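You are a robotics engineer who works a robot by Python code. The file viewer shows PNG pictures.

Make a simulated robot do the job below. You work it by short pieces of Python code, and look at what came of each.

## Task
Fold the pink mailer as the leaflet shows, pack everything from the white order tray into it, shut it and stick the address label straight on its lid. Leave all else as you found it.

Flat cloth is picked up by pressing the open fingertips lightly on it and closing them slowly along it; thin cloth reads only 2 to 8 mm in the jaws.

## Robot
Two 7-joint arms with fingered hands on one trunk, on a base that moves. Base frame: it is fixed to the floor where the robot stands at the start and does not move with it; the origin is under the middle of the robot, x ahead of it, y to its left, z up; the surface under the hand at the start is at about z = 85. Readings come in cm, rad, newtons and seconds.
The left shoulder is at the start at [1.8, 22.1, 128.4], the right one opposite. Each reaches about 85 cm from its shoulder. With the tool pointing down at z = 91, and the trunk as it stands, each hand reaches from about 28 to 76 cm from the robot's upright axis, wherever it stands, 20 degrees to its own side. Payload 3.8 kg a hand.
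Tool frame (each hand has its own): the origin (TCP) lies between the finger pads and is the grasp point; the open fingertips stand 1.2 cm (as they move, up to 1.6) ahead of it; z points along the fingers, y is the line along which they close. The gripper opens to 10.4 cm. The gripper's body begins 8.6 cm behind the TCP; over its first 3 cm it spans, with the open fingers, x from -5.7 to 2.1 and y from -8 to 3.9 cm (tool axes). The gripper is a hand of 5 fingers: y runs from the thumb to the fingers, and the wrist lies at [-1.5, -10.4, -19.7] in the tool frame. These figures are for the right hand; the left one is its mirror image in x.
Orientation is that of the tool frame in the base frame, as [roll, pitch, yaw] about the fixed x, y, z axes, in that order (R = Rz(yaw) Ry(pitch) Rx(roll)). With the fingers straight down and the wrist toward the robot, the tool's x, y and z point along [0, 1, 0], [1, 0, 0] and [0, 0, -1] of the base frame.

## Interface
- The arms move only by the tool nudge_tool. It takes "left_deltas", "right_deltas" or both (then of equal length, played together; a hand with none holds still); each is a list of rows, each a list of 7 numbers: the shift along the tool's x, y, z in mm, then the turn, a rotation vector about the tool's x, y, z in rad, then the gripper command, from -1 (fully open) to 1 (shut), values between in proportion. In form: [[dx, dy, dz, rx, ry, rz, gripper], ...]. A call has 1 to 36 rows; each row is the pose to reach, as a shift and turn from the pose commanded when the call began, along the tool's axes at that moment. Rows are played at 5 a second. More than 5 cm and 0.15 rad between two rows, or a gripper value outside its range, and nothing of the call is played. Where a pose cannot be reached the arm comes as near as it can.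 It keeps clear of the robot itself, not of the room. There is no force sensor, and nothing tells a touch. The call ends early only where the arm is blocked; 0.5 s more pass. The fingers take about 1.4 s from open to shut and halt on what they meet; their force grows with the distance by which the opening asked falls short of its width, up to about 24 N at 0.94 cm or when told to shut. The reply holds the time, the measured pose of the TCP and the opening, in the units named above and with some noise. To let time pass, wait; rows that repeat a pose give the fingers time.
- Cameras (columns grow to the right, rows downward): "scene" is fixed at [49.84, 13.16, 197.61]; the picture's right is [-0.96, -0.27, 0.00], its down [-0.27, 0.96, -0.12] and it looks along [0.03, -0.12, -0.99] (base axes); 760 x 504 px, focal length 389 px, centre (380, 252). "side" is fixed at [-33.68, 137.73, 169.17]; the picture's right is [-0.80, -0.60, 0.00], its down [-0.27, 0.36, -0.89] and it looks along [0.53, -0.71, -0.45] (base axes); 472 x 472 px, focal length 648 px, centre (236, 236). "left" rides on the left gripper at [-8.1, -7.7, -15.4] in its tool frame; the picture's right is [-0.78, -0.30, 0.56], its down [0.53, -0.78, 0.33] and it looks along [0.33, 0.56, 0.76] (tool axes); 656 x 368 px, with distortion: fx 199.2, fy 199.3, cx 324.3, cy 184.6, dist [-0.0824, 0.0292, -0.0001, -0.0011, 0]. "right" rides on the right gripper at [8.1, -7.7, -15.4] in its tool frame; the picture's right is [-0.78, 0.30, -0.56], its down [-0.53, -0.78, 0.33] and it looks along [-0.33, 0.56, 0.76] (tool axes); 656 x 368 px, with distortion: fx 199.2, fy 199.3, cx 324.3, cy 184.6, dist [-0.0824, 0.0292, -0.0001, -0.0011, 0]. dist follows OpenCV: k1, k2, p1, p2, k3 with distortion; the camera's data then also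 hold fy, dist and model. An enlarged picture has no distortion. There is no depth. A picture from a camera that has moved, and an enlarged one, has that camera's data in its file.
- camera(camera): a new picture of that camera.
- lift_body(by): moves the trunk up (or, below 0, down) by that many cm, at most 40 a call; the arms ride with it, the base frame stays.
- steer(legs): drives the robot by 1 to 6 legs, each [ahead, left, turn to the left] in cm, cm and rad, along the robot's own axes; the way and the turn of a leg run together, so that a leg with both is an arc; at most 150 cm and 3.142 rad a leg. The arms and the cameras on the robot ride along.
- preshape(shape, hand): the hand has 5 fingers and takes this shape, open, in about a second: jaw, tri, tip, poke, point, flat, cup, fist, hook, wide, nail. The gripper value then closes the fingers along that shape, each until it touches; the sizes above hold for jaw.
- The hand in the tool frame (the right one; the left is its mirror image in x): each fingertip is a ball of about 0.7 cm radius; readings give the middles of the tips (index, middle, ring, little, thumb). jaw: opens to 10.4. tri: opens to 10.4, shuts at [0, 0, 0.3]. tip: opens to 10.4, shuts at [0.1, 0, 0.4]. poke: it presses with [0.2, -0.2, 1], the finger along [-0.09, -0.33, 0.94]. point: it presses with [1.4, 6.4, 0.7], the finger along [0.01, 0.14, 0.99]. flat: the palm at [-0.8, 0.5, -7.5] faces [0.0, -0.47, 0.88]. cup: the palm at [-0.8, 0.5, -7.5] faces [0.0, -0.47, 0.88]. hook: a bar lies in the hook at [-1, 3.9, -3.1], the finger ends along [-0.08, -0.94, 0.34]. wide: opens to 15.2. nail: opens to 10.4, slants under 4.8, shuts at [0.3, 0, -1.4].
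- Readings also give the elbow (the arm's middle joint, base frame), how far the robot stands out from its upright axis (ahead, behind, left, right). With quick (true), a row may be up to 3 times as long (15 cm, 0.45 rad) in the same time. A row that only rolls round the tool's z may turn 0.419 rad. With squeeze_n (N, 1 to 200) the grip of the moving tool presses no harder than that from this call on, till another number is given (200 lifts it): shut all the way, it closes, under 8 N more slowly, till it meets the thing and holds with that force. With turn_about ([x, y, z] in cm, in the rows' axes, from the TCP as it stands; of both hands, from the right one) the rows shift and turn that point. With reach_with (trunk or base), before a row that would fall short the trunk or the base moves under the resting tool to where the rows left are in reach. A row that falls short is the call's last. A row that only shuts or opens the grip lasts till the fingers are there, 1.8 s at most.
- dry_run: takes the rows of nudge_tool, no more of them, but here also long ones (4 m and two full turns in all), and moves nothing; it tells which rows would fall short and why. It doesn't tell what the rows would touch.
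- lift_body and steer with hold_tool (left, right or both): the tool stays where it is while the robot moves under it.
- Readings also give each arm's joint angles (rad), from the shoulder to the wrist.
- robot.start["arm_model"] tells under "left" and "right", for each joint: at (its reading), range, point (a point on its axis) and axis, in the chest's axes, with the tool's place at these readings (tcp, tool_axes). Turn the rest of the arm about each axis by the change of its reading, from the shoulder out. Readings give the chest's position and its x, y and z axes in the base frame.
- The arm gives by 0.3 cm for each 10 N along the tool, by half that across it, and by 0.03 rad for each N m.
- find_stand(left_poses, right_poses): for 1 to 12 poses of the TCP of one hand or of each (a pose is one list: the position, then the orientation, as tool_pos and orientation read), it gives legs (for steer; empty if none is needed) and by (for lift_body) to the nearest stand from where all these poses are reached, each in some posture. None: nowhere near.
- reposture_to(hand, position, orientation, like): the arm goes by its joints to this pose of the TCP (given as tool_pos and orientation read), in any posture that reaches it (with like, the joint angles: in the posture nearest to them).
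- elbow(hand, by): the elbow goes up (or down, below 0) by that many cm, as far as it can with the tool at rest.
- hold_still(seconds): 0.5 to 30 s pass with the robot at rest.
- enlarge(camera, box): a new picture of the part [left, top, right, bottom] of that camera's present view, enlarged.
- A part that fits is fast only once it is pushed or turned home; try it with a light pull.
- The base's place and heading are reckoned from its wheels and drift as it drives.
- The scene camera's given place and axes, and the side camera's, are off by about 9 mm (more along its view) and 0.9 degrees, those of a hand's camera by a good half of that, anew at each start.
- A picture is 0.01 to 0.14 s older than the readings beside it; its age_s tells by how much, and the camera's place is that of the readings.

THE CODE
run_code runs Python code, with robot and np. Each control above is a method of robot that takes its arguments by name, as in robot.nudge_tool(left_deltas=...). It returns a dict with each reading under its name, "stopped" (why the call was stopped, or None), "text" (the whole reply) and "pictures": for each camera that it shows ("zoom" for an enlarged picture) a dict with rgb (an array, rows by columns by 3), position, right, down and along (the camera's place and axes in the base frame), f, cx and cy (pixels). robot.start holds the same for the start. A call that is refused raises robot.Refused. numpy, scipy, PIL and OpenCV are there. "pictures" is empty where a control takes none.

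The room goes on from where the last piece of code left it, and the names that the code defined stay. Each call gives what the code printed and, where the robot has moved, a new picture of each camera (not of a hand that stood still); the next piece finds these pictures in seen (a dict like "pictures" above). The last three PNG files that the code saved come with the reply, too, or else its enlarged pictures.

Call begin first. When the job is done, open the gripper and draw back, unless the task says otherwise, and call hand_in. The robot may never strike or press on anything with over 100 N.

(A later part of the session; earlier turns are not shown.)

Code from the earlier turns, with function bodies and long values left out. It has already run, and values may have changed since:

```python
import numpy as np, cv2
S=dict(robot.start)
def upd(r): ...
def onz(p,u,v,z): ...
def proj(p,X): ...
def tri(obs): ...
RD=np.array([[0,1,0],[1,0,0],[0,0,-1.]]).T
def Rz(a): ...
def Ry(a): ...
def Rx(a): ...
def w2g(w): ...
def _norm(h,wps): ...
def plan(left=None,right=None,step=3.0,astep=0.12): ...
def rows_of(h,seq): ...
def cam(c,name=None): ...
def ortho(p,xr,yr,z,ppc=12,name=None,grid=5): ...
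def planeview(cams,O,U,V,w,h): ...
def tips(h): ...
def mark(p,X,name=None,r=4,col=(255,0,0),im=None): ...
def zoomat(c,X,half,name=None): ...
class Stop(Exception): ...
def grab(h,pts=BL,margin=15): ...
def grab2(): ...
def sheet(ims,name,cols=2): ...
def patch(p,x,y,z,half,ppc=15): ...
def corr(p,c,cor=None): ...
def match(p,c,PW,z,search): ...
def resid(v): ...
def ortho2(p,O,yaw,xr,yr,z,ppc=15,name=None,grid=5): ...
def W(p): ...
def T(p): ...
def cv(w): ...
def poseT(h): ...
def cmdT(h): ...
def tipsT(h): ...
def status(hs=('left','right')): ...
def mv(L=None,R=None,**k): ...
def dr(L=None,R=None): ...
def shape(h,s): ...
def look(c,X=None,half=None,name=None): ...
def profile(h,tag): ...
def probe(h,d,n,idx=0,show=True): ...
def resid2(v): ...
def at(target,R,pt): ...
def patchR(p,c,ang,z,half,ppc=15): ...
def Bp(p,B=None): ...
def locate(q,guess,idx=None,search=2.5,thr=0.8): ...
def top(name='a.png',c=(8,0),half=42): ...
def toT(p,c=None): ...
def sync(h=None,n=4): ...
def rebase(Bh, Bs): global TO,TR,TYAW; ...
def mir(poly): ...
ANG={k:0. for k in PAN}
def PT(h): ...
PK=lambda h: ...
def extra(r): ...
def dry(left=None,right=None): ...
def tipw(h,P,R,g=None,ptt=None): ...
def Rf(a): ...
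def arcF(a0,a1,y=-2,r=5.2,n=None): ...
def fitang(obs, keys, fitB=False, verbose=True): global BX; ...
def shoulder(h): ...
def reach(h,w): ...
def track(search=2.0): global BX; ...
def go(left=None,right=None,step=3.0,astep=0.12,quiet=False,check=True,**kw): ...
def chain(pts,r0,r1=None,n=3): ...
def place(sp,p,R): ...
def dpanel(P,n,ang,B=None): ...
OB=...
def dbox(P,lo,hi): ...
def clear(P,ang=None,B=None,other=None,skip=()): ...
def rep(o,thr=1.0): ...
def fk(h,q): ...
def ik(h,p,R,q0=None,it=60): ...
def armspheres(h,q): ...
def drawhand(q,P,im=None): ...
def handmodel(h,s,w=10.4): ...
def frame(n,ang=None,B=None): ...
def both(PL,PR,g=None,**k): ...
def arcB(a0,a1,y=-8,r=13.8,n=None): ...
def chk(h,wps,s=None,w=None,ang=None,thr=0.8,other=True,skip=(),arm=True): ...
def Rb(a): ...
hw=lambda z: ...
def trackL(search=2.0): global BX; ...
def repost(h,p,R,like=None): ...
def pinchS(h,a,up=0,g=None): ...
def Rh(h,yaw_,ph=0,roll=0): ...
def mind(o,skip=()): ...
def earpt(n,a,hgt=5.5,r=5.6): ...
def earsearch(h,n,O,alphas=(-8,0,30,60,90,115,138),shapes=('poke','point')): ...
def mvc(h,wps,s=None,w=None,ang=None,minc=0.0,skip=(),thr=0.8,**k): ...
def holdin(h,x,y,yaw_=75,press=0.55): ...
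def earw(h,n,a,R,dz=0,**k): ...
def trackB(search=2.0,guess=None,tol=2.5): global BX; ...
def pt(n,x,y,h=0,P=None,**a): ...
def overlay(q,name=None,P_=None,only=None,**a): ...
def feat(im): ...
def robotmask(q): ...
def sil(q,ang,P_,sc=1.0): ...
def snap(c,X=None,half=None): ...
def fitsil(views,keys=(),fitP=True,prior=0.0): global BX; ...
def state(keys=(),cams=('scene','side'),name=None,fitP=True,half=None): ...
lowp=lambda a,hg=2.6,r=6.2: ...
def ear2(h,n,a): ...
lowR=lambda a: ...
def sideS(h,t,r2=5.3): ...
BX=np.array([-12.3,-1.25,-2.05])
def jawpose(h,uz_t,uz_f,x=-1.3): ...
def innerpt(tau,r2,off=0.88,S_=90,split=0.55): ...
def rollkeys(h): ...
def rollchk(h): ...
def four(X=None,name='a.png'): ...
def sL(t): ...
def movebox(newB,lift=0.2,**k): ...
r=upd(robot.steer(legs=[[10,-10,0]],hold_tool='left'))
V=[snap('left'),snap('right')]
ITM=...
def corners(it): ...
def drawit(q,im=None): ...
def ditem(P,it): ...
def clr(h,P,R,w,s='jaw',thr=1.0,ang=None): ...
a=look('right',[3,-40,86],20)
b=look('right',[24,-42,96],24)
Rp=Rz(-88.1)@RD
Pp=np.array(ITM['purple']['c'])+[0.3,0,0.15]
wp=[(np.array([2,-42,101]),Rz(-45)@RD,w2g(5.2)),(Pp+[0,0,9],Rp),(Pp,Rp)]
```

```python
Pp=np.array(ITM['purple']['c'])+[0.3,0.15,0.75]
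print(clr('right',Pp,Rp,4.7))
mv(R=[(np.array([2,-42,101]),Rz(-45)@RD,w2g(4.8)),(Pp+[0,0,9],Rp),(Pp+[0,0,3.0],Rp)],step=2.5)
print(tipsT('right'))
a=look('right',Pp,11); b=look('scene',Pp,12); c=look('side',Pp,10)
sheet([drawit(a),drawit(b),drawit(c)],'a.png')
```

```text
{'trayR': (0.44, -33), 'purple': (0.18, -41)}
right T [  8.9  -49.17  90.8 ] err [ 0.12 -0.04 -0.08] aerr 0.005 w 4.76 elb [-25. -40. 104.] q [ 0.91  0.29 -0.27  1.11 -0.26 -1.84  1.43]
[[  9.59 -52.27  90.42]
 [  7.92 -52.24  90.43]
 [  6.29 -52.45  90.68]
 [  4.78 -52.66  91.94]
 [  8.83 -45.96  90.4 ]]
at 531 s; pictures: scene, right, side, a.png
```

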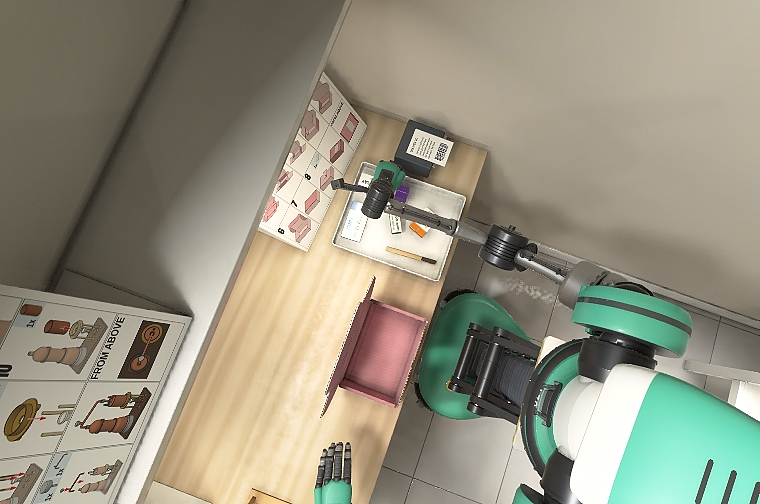

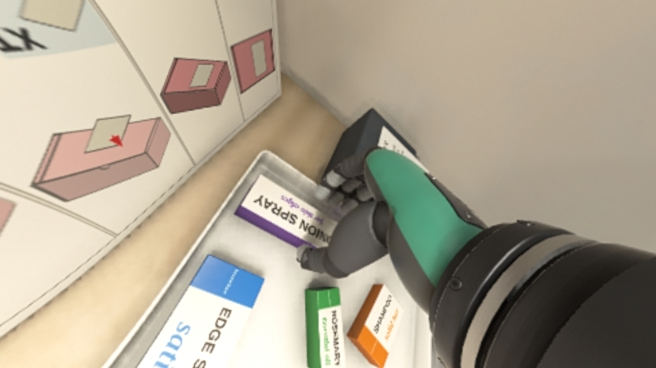

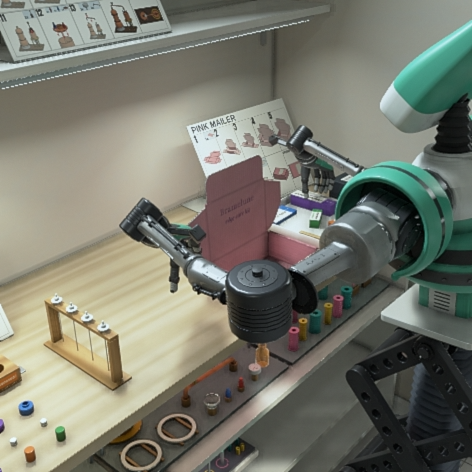

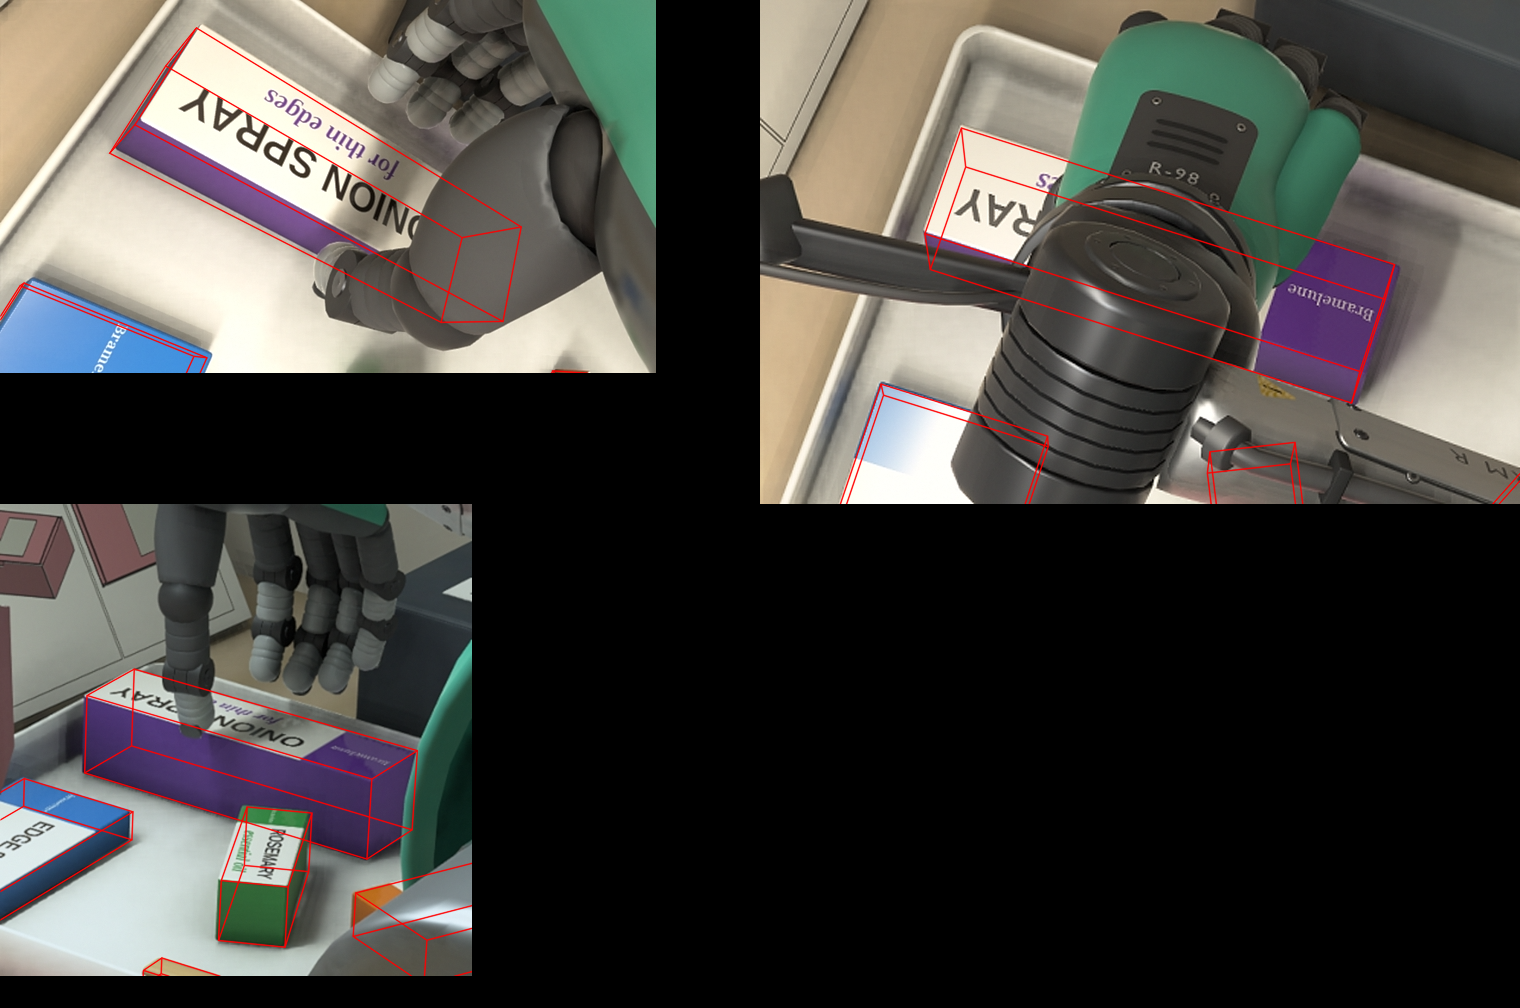

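```python
Lf=look('right',[26,-50,91],13,'b.png')
mv(R=[(Pp,Rp)],step=1.0,quiet=True)
mv(R=[(Pp,Rp,w2g(4.0)),(Pp,Rp,1.0)],squeeze_n=12)
mv(R=[(Pp+[0,0,1.5],Rp),(Pp+[0,0,10],Rp)],step=1.5)
a=look('right',Pp+[0,0,10],11); c=look('side',Pp+[0,0,10],12)
sheet([a,c],'a.png')
```

```text
right T [  8.85 -49.03  88.03] err [0.07 0.1  0.15] aerr 0.005 w 3.3 elb [-26. -40. 103.] q [ 0.88  0.28 -0.27  1.07 -0.26 -1.78  1.46]
right T [  8.82 -49.05  98.04] err [0.04 0.08 0.16] aerr 0.006 w 3.15 elb [-24. -41. 106.] q [ 1.01  0.32 -0.29  1.17 -0.24 -1.97  1.36]
at 539 s; pictures: scene, right, side, b.png, a.png
```

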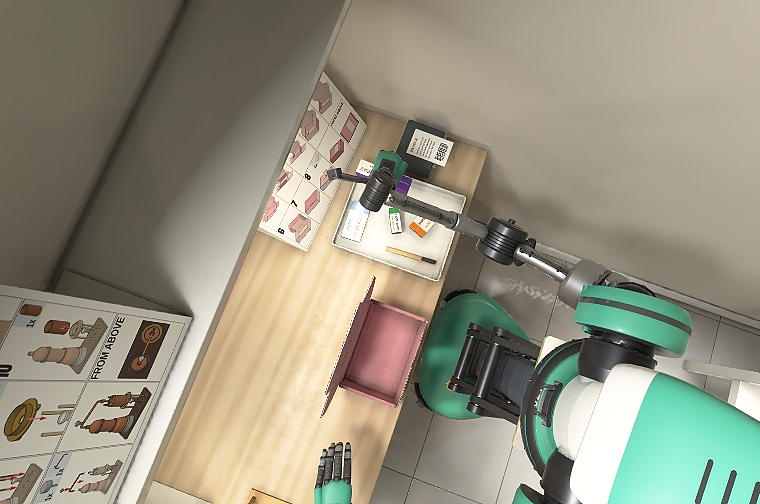

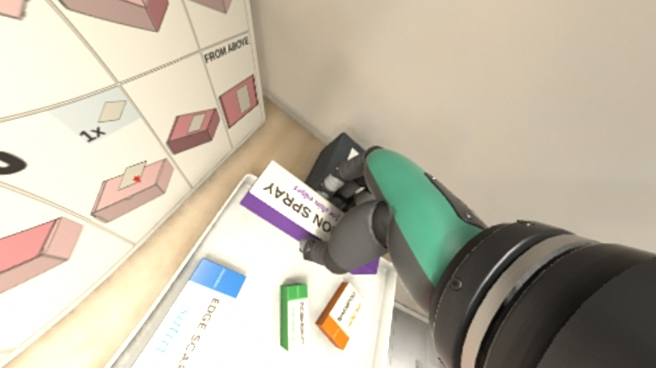

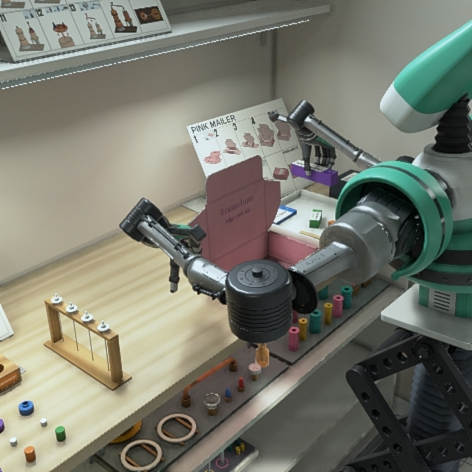

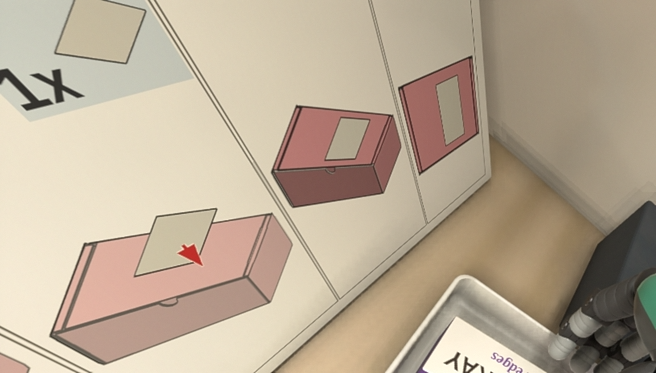

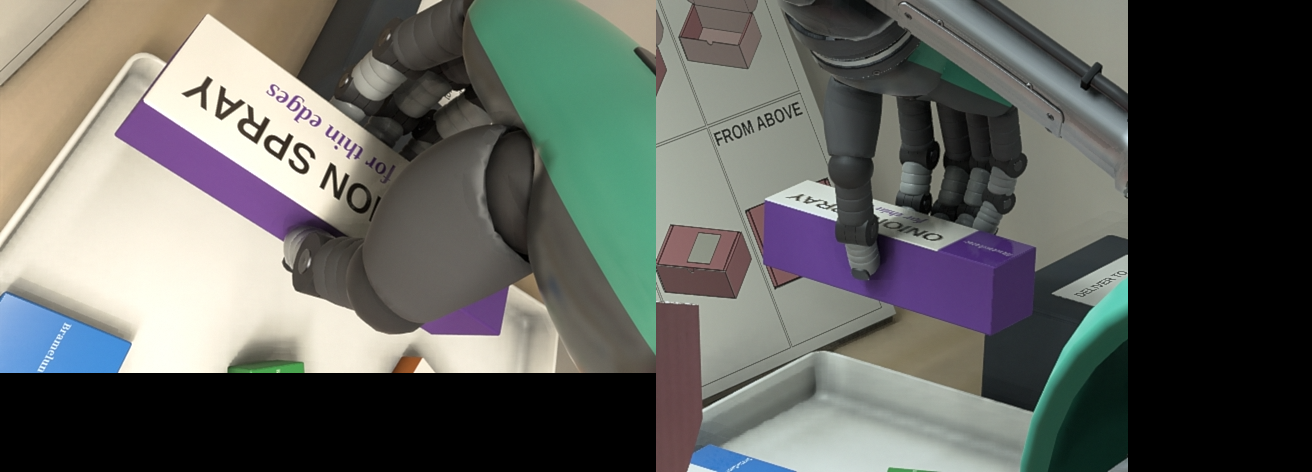

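```python
HELD={}
def attach(n,h='right',P=None,R=None):
    if P is None: P,R=poseT(h)
    it=ITM[n]; HELD.update(n=n,h=h,c=R.T@(np.array(it['c'])-P),R=R.T@Rz(it['yaw']))
def updheld():
    P,R=poseT(HELD['h']); it=ITM[HELD['n']]; it['c']=list(P+R@HELD['c']); M=R@HELD['R']; it['yaw']=np.degrees(np.arctan2(M[1,0],M[0,0]))
attach('purple',P=Pp,R=Rp)
R0=Rh('right',0)
mvc('right',[(np.array([-3,-40,98.5]),Rz(-30)@RD),(np.array([-7.5,-33,98.5]),R0),(Bp([0,-1.6,98.5]),R0)],step=2.5,thr=2)
updheld()
a=look('right',ITM['purple']['c'],13); b=look('scene',ITM['purple']['c'],16); c=look('left',ITM['purple']['c'],16)
sheet([drawit(a),drawit(b),drawit(c)],'a.png'); print(ITM['purple'])
```

```text
right 30 steps; reach 29.9 53.0 {}
right T [-6.87 -7.64 98.5 ] err [-0.   -0.04 -0.  ] aerr 0.003 w 3.23 elb [-27. -35. 100.] q [ 0.81  0.15 -0.91  2.02  0.17 -1.93  0.96]
{'c': [np.float64(-6.731410700995507), np.float64(-7.946503502564073), np.float64(97.75036541654762)], 'd': [14.25, 3.62, 3.66], 'yaw': np.float64(89.78135131645871)}
at 548 s; pictures: scene, right, side, a.png
```

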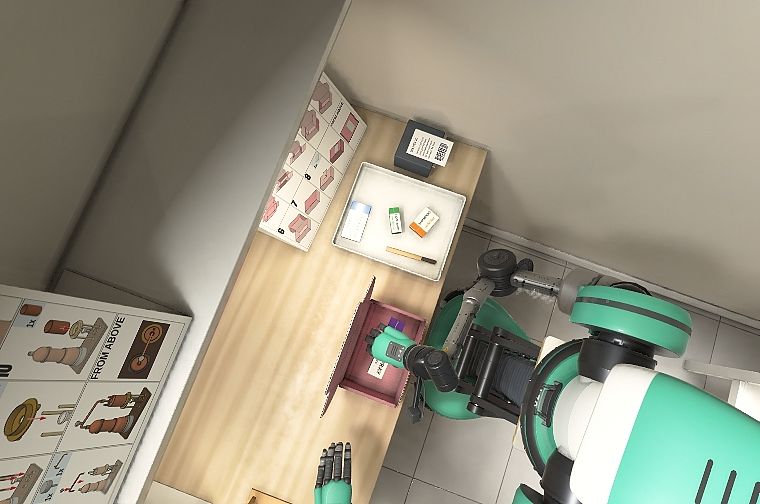

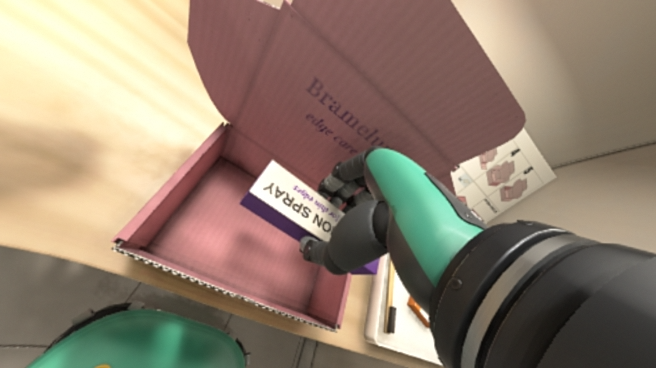

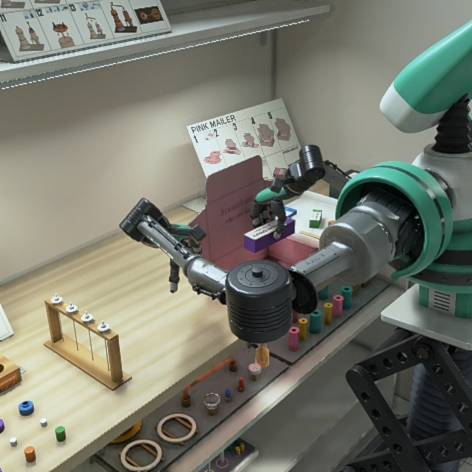

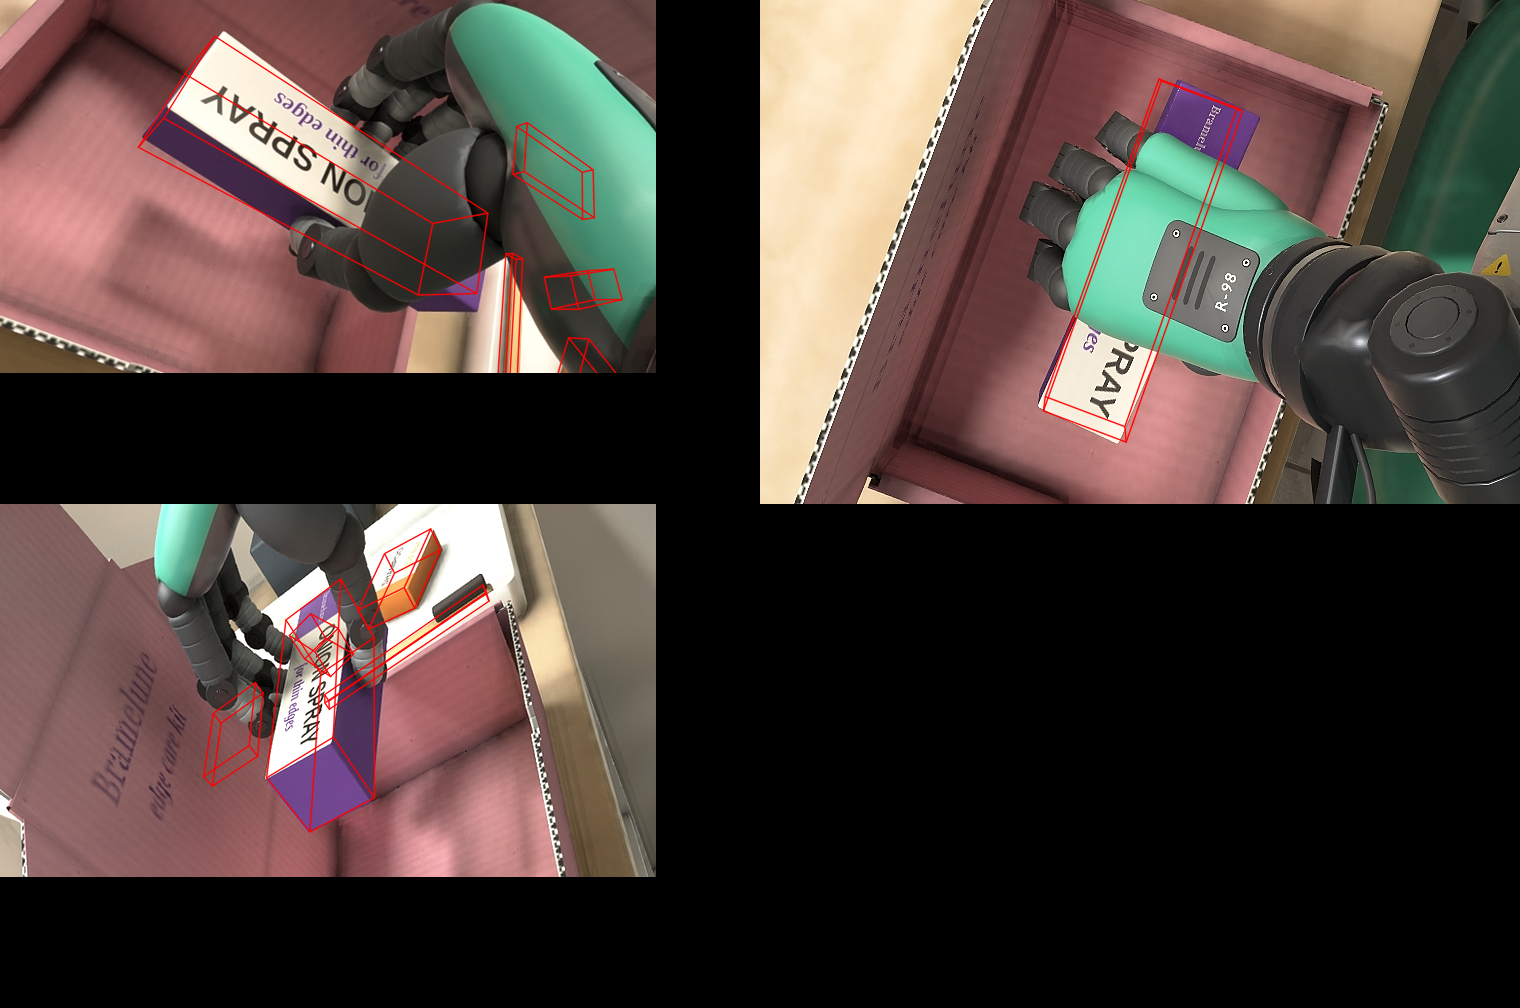

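```python
R1=Rz(4)@R0; Pd=Bp([2.1,-1.4,87.85])
print(clr('right',Pd,R1,4.6))
mv(R=[(Pd+[-0.5,0,7],R1),(Pd+[0,0,1.0],R1)],step=1.5,quiet=True)
mv(R=[(Pd,R1)],step=0.4)
mv(R=[(Pd,R1,w2g(3.9)),(Pd,R1,w2g(4.7)),(Pd,R1,w2g(4.7))])
mv(R=[(Pd+[0,0,3],R1),(Pd+[-3,0,8],R0)],step=1.5)
ITM['purple'].update(c=list(Bp([2.05,-1.7,87.08])),yaw=90)
c0=Bp([0,0,87])
a=look('right',c0,14); b=look('scene',c0,16); c=look('left',c0,14)
sheet([drawit(a),drawit(b),drawit(c)],'a.png')
```

```text
{'B': (0.66, -35), 'purple': (-2.53, -73)}
right T [-4.78 -7.39 87.81] err [-0.01  0.01 -0.04] aerr 0.004 w 3.2 elb [-29. -38.  99.] q [ 0.73  0.27 -1.04  1.87  0.16 -1.59  1.  ]
right T [-4.82 -7.35 87.83] err [-0.05  0.05 -0.02] aerr 0.003 w 4.74 elb [-29. -38.  99.] q [ 0.73  0.27 -1.04  1.87  0.16 -1.59  1.  ]
right T [-7.96 -7.31 95.82] err [-0.18  0.09 -0.03] aerr 0.003 w 4.78 elb [-28. -37. 100.] q [ 0.81  0.21 -0.99  2.03  0.19 -1.87  1.04]
at 559 s; pictures: scene, right, side, a.png
```

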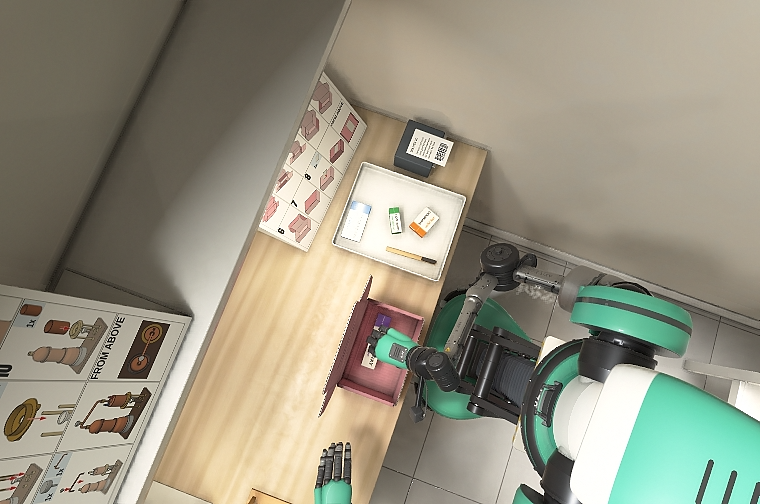

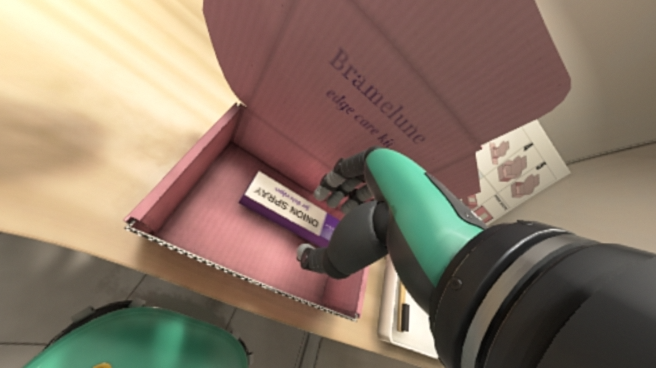

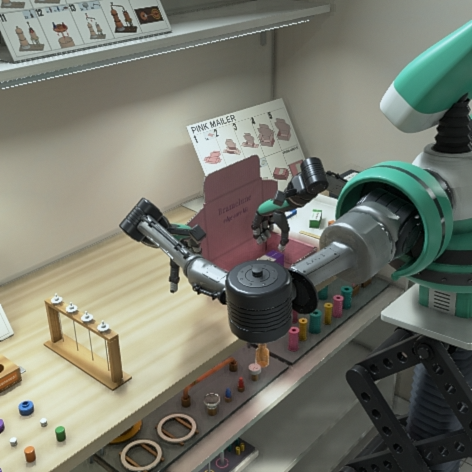

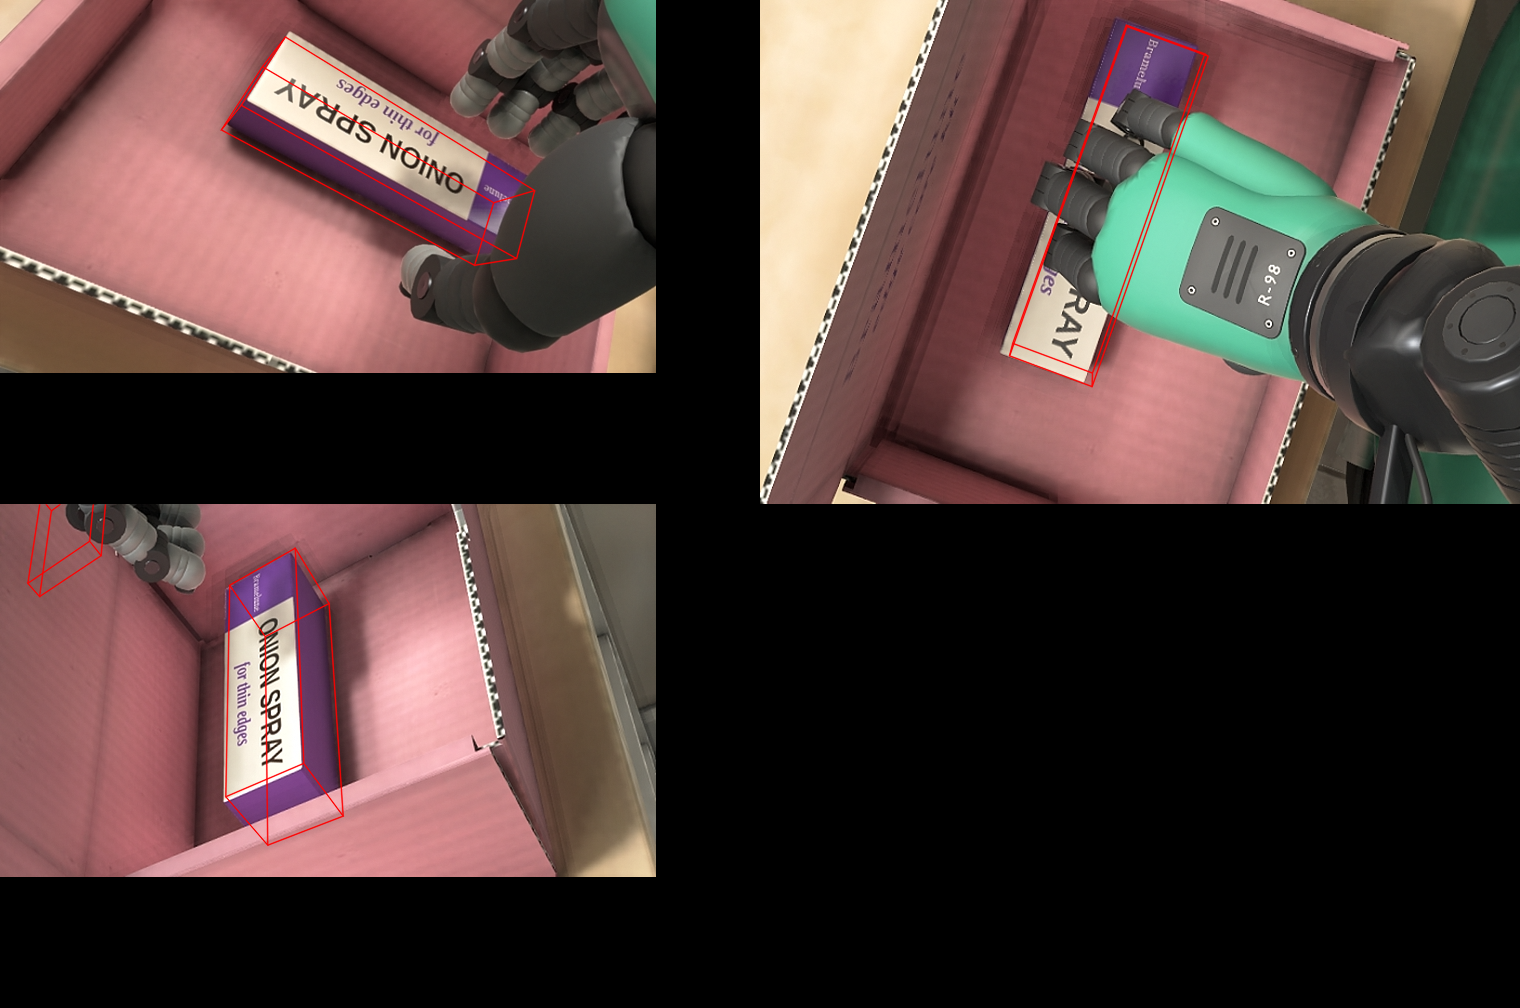

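```python
ITM['purple'].update(c=list(Bp([2.4,-1.7,87.08])),yaw=90)
mv(R=[(Bp([-3,-3,99]),R0)],step=2.5,quiet=True)
V=state(('B',),cams=('scene','side','left','right'),name='b.png'); print(BX,ANG['B'])
def drawhand(q,h,s=None,w=None,im=None):
    im=np.asarray(q['rgb'] if im is None else im).astype(np.uint8).copy()
    sp=place(handmodel(h,s or S[h+'_shape'],S[h+'_grip_width'] if w is None else w),*poseT(h))
    uv=proj(q,sp[:,:3]); dd=(sp[:,:3]-q['position'])@q['along']
    for (u,v),d,r in zip(uv,dd,sp[:,3]):
        if d>3: cv2.circle(im,(int(u),int(v)),int(r*q['f']/d),(255,255,0),1,cv2.LINE_AA)
    return im
p=poseT('right')[0]
c=look('left',p+[0,0,5],14); b=look('scene',p+[0,0,5],14)
sheet([drawhand(c,'right'),drawhand(b,'right')],'a.png')
```

```text
fit [-6.49 -6.04  0.34] {'B': 86.2} err [3740, 2251, 1518, 4993]
[-6.49 -6.04  0.34] 86.1761155424265
at 566 s; pictures: scene, right, side, b.png, a.png
```

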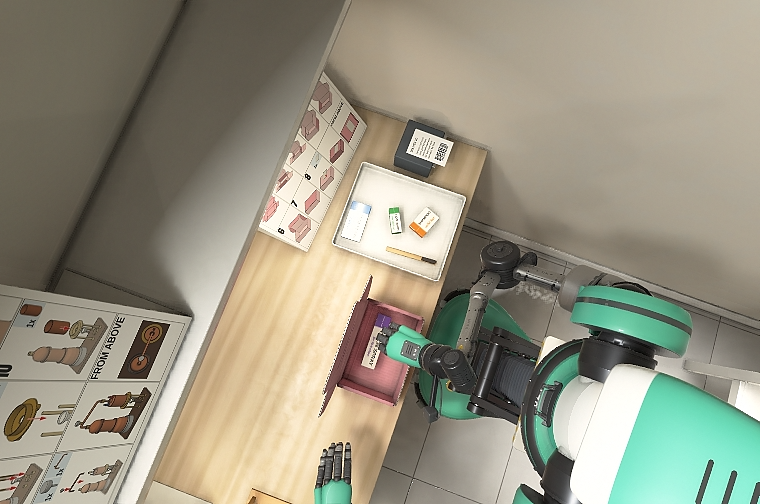

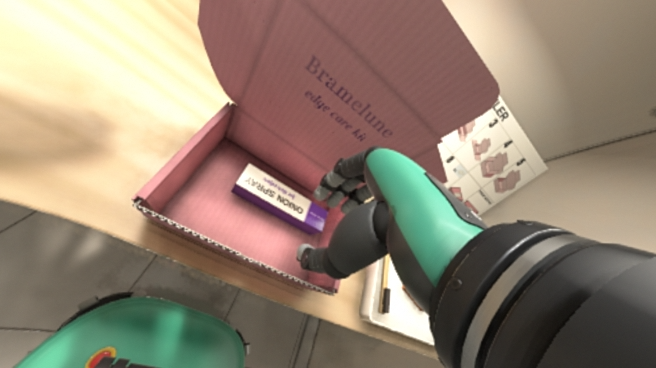

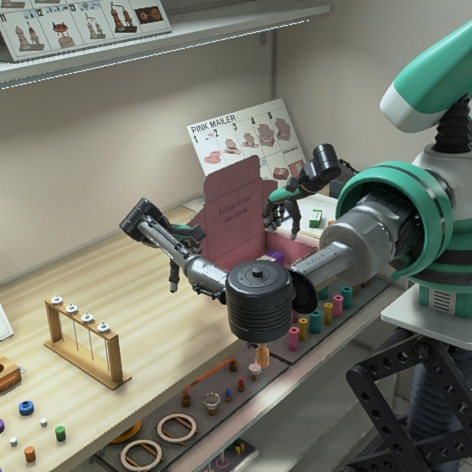

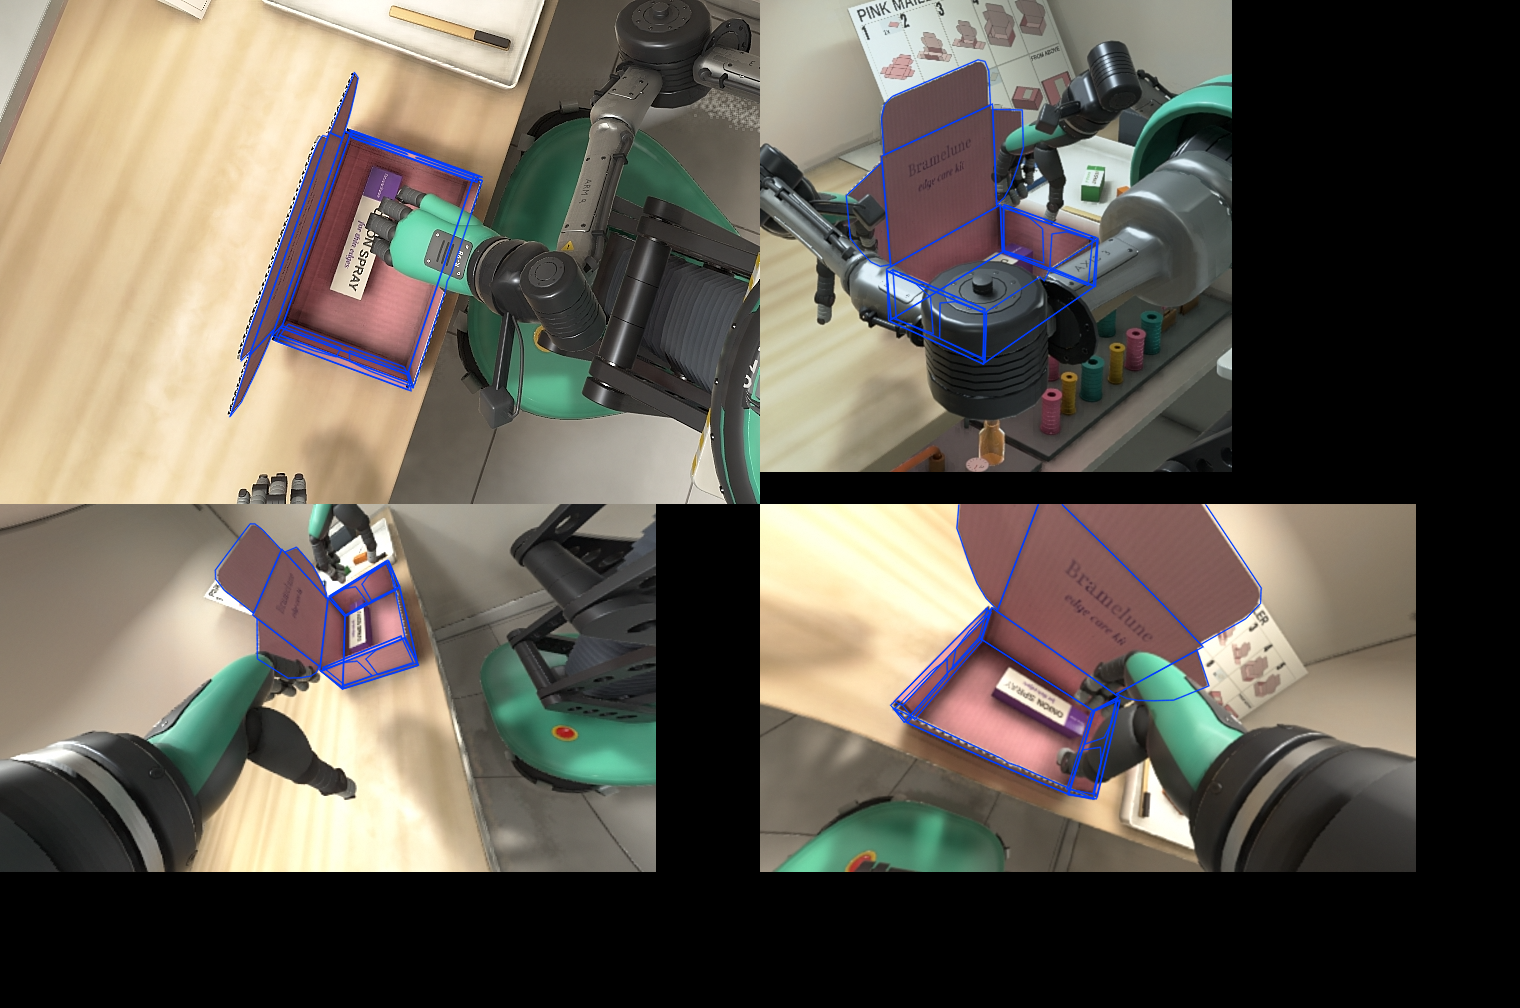

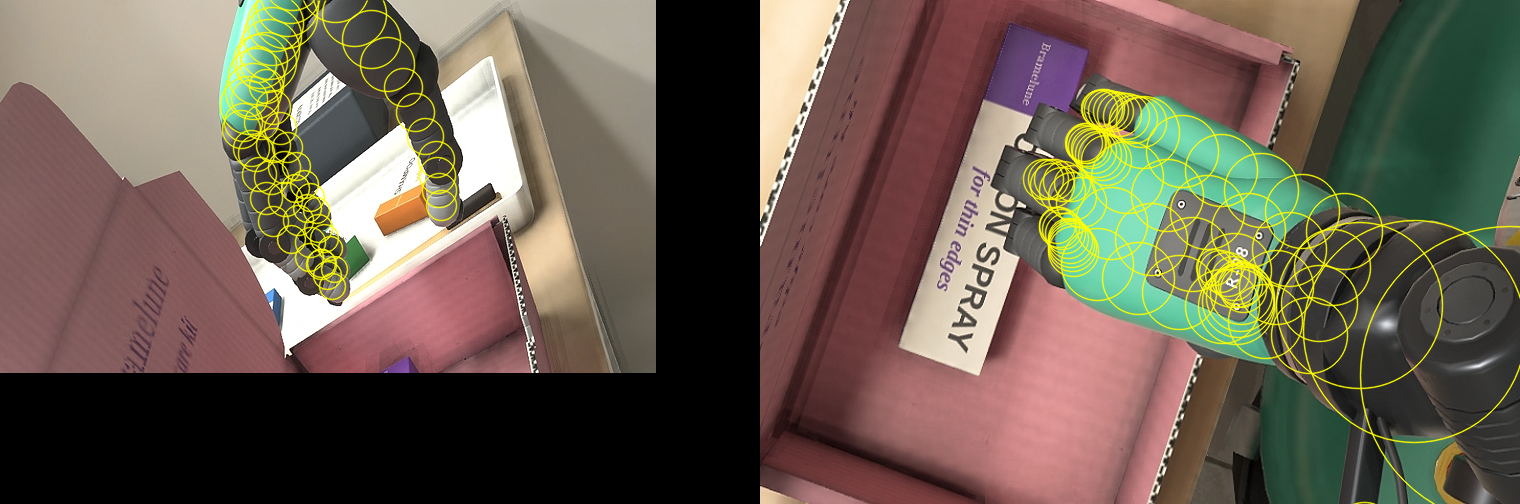

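```python
ITM['purple'].update(c=list(Bp([2.05,-1.7,87.08])),yaw=90)
Rb=Rz(-86.7)@RD; Pb=np.array([-10.5,-33.7,86.45])
mvc('right',[(np.array([-9,-30,99]),Rz(-20)@RD),(Pb+[1,0,10],Rz(-50)@RD)],step=2.5,thr=2)
shape('right','tri')
mv(R=[(Pb+[0,0,7],Rb,w2g(2.8)),(Pb+[0,0,3],Rb)],step=2)
p,R=poseT('right'); print((tipsT('right')-p)@R)
a=look('right',Pb,9); b=look('scene',Pb,10); c=look('left',Pb,10)
sheet([drawit(a),drawit(b),drawit(c)],'a.png')
```

```text
right 17 steps; reach 28.8 34.3 {}
right T [ -9.45 -33.75  96.35] err [ 0.05 -0.05 -0.1 ] aerr 0.006 w 4.78 elb [-32. -55. 111.] q [ 0.99  0.98 -1.03  2.29  0.64 -2.01  1.84]
right T [-10.64 -33.7   89.41] err [-0.14  0.   -0.04] aerr 0.003 w 2.88 elb [-26. -52. 118.] q [ 1.57  0.82 -1.82  2.03  1.12 -1.92  2.73]
[[ 0.81  2.03  0.37]
 [-0.91  2.11  0.39]
 [-2.52 -0.59 -5.63]
 [-3.66 -0.91 -6.14]
 [ 0.02 -2.21  0.29]]
at 576 s; pictures: scene, right, side, a.png
```

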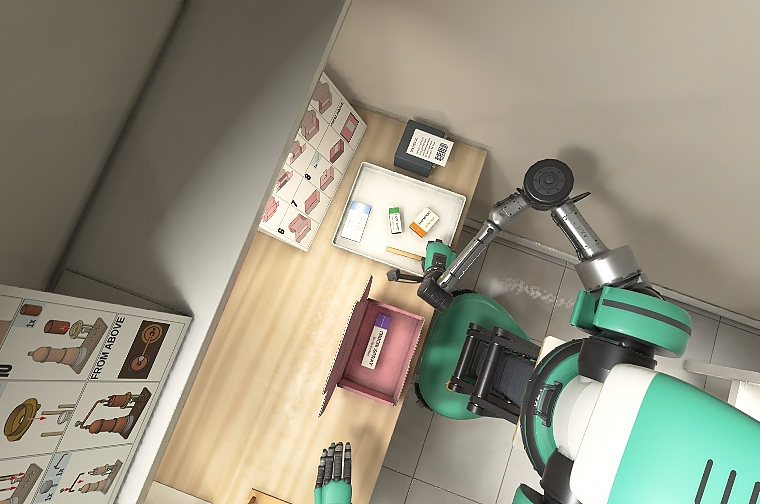

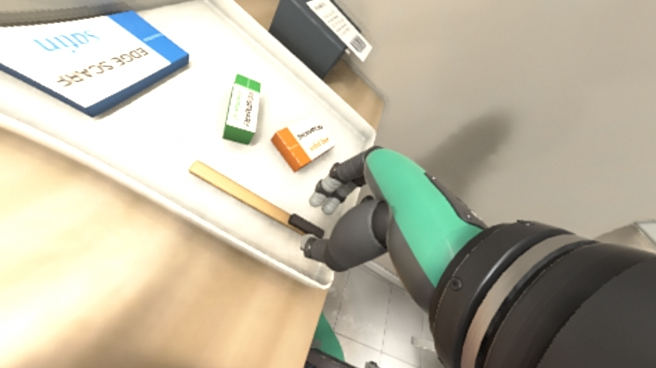

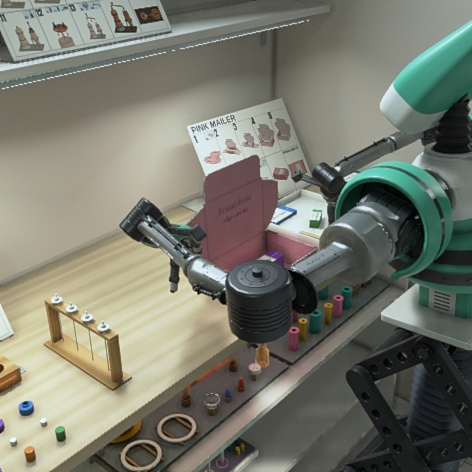

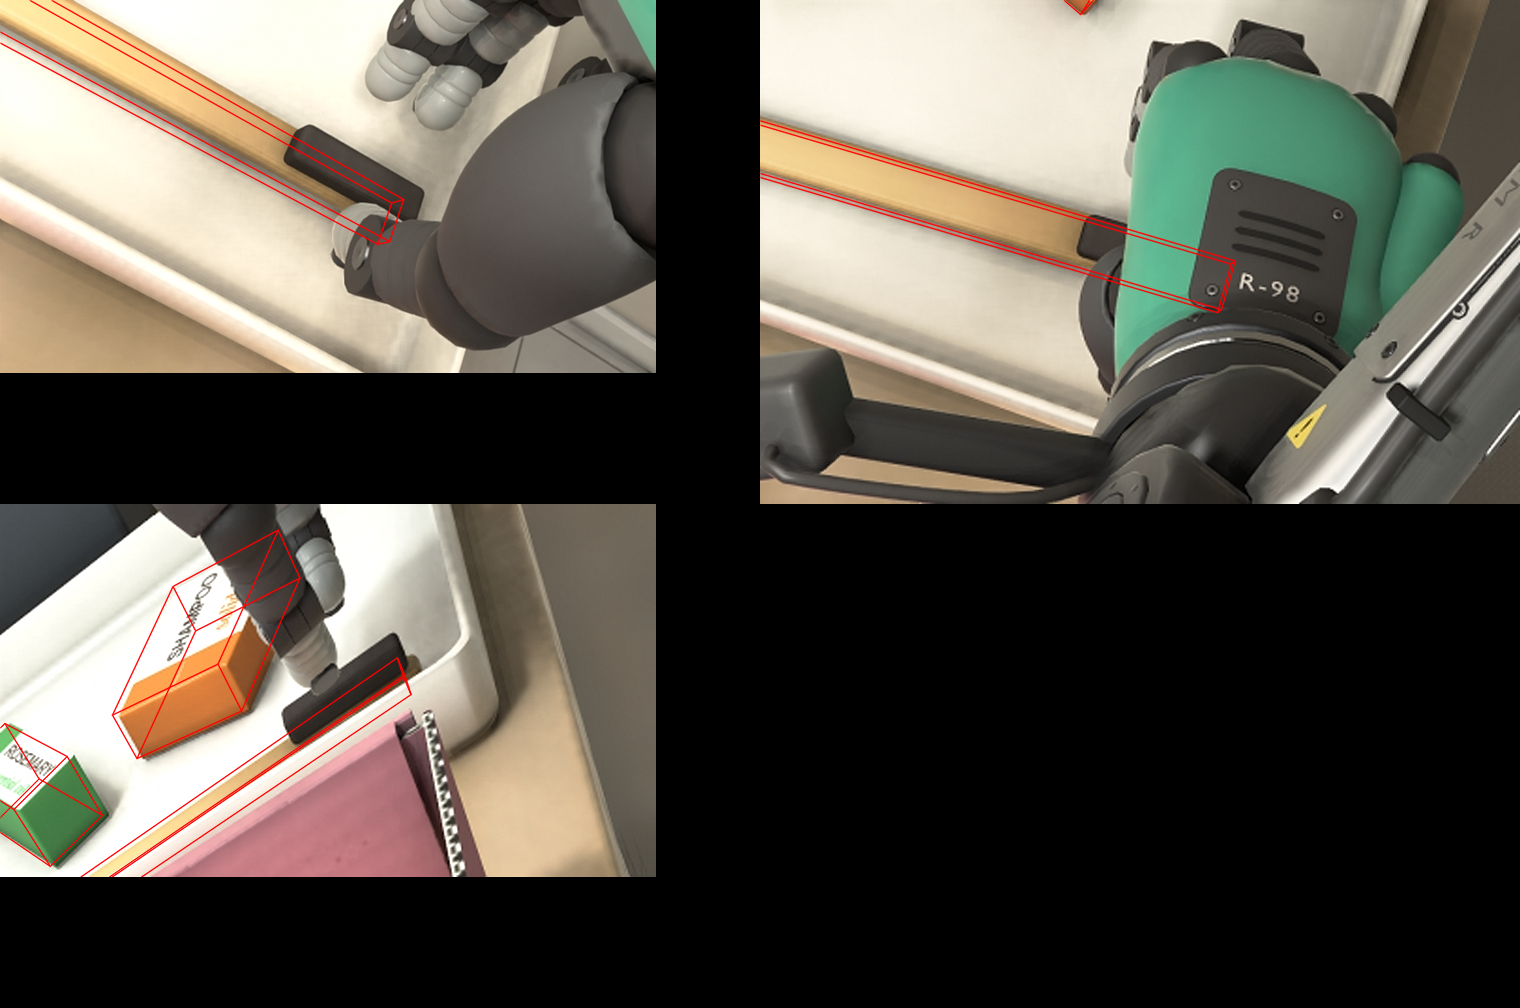

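```python
Pb=np.array([-10.3,-33.85,86.55])
mv(R=[(Pb,Rb)],step=0.8,quiet=True)
mv(R=[(Pb,Rb,w2g(2.0)),(Pb,Rb,1.0)],squeeze_n=12)
attach('brush',P=Pb+[0,0.15,0],R=Rb)
mv(R=[(Pb+[0,0,1.5],Rb),(Pb+[0,0,5],Rb)],step=0.8)
updheld()
a=look('right',ITM['brush']['c'],11); c=look('left',ITM['brush']['c'],11); b=look('side',ITM['brush']['c'],11)
sheet([drawit(a),drawit(c),drawit(b)],'a.png')
```

```text
right T [-10.22 -33.87  86.76] err [ 0.08 -0.02  0.21] aerr 0.004 w 1.49 elb [-26. -52. 117.] q [ 1.52  0.8  -1.85  1.98  1.07 -1.87  2.73]
right T [-10.31 -33.81  91.6 ] err [-0.01  0.04  0.05] aerr 0.005 w 0.92 elb [-26. -52. 119.] q [ 1.61  0.83 -1.79  2.05  1.16 -1.95  2.71]
at 584 s; pictures: scene, right, side, a.png
```

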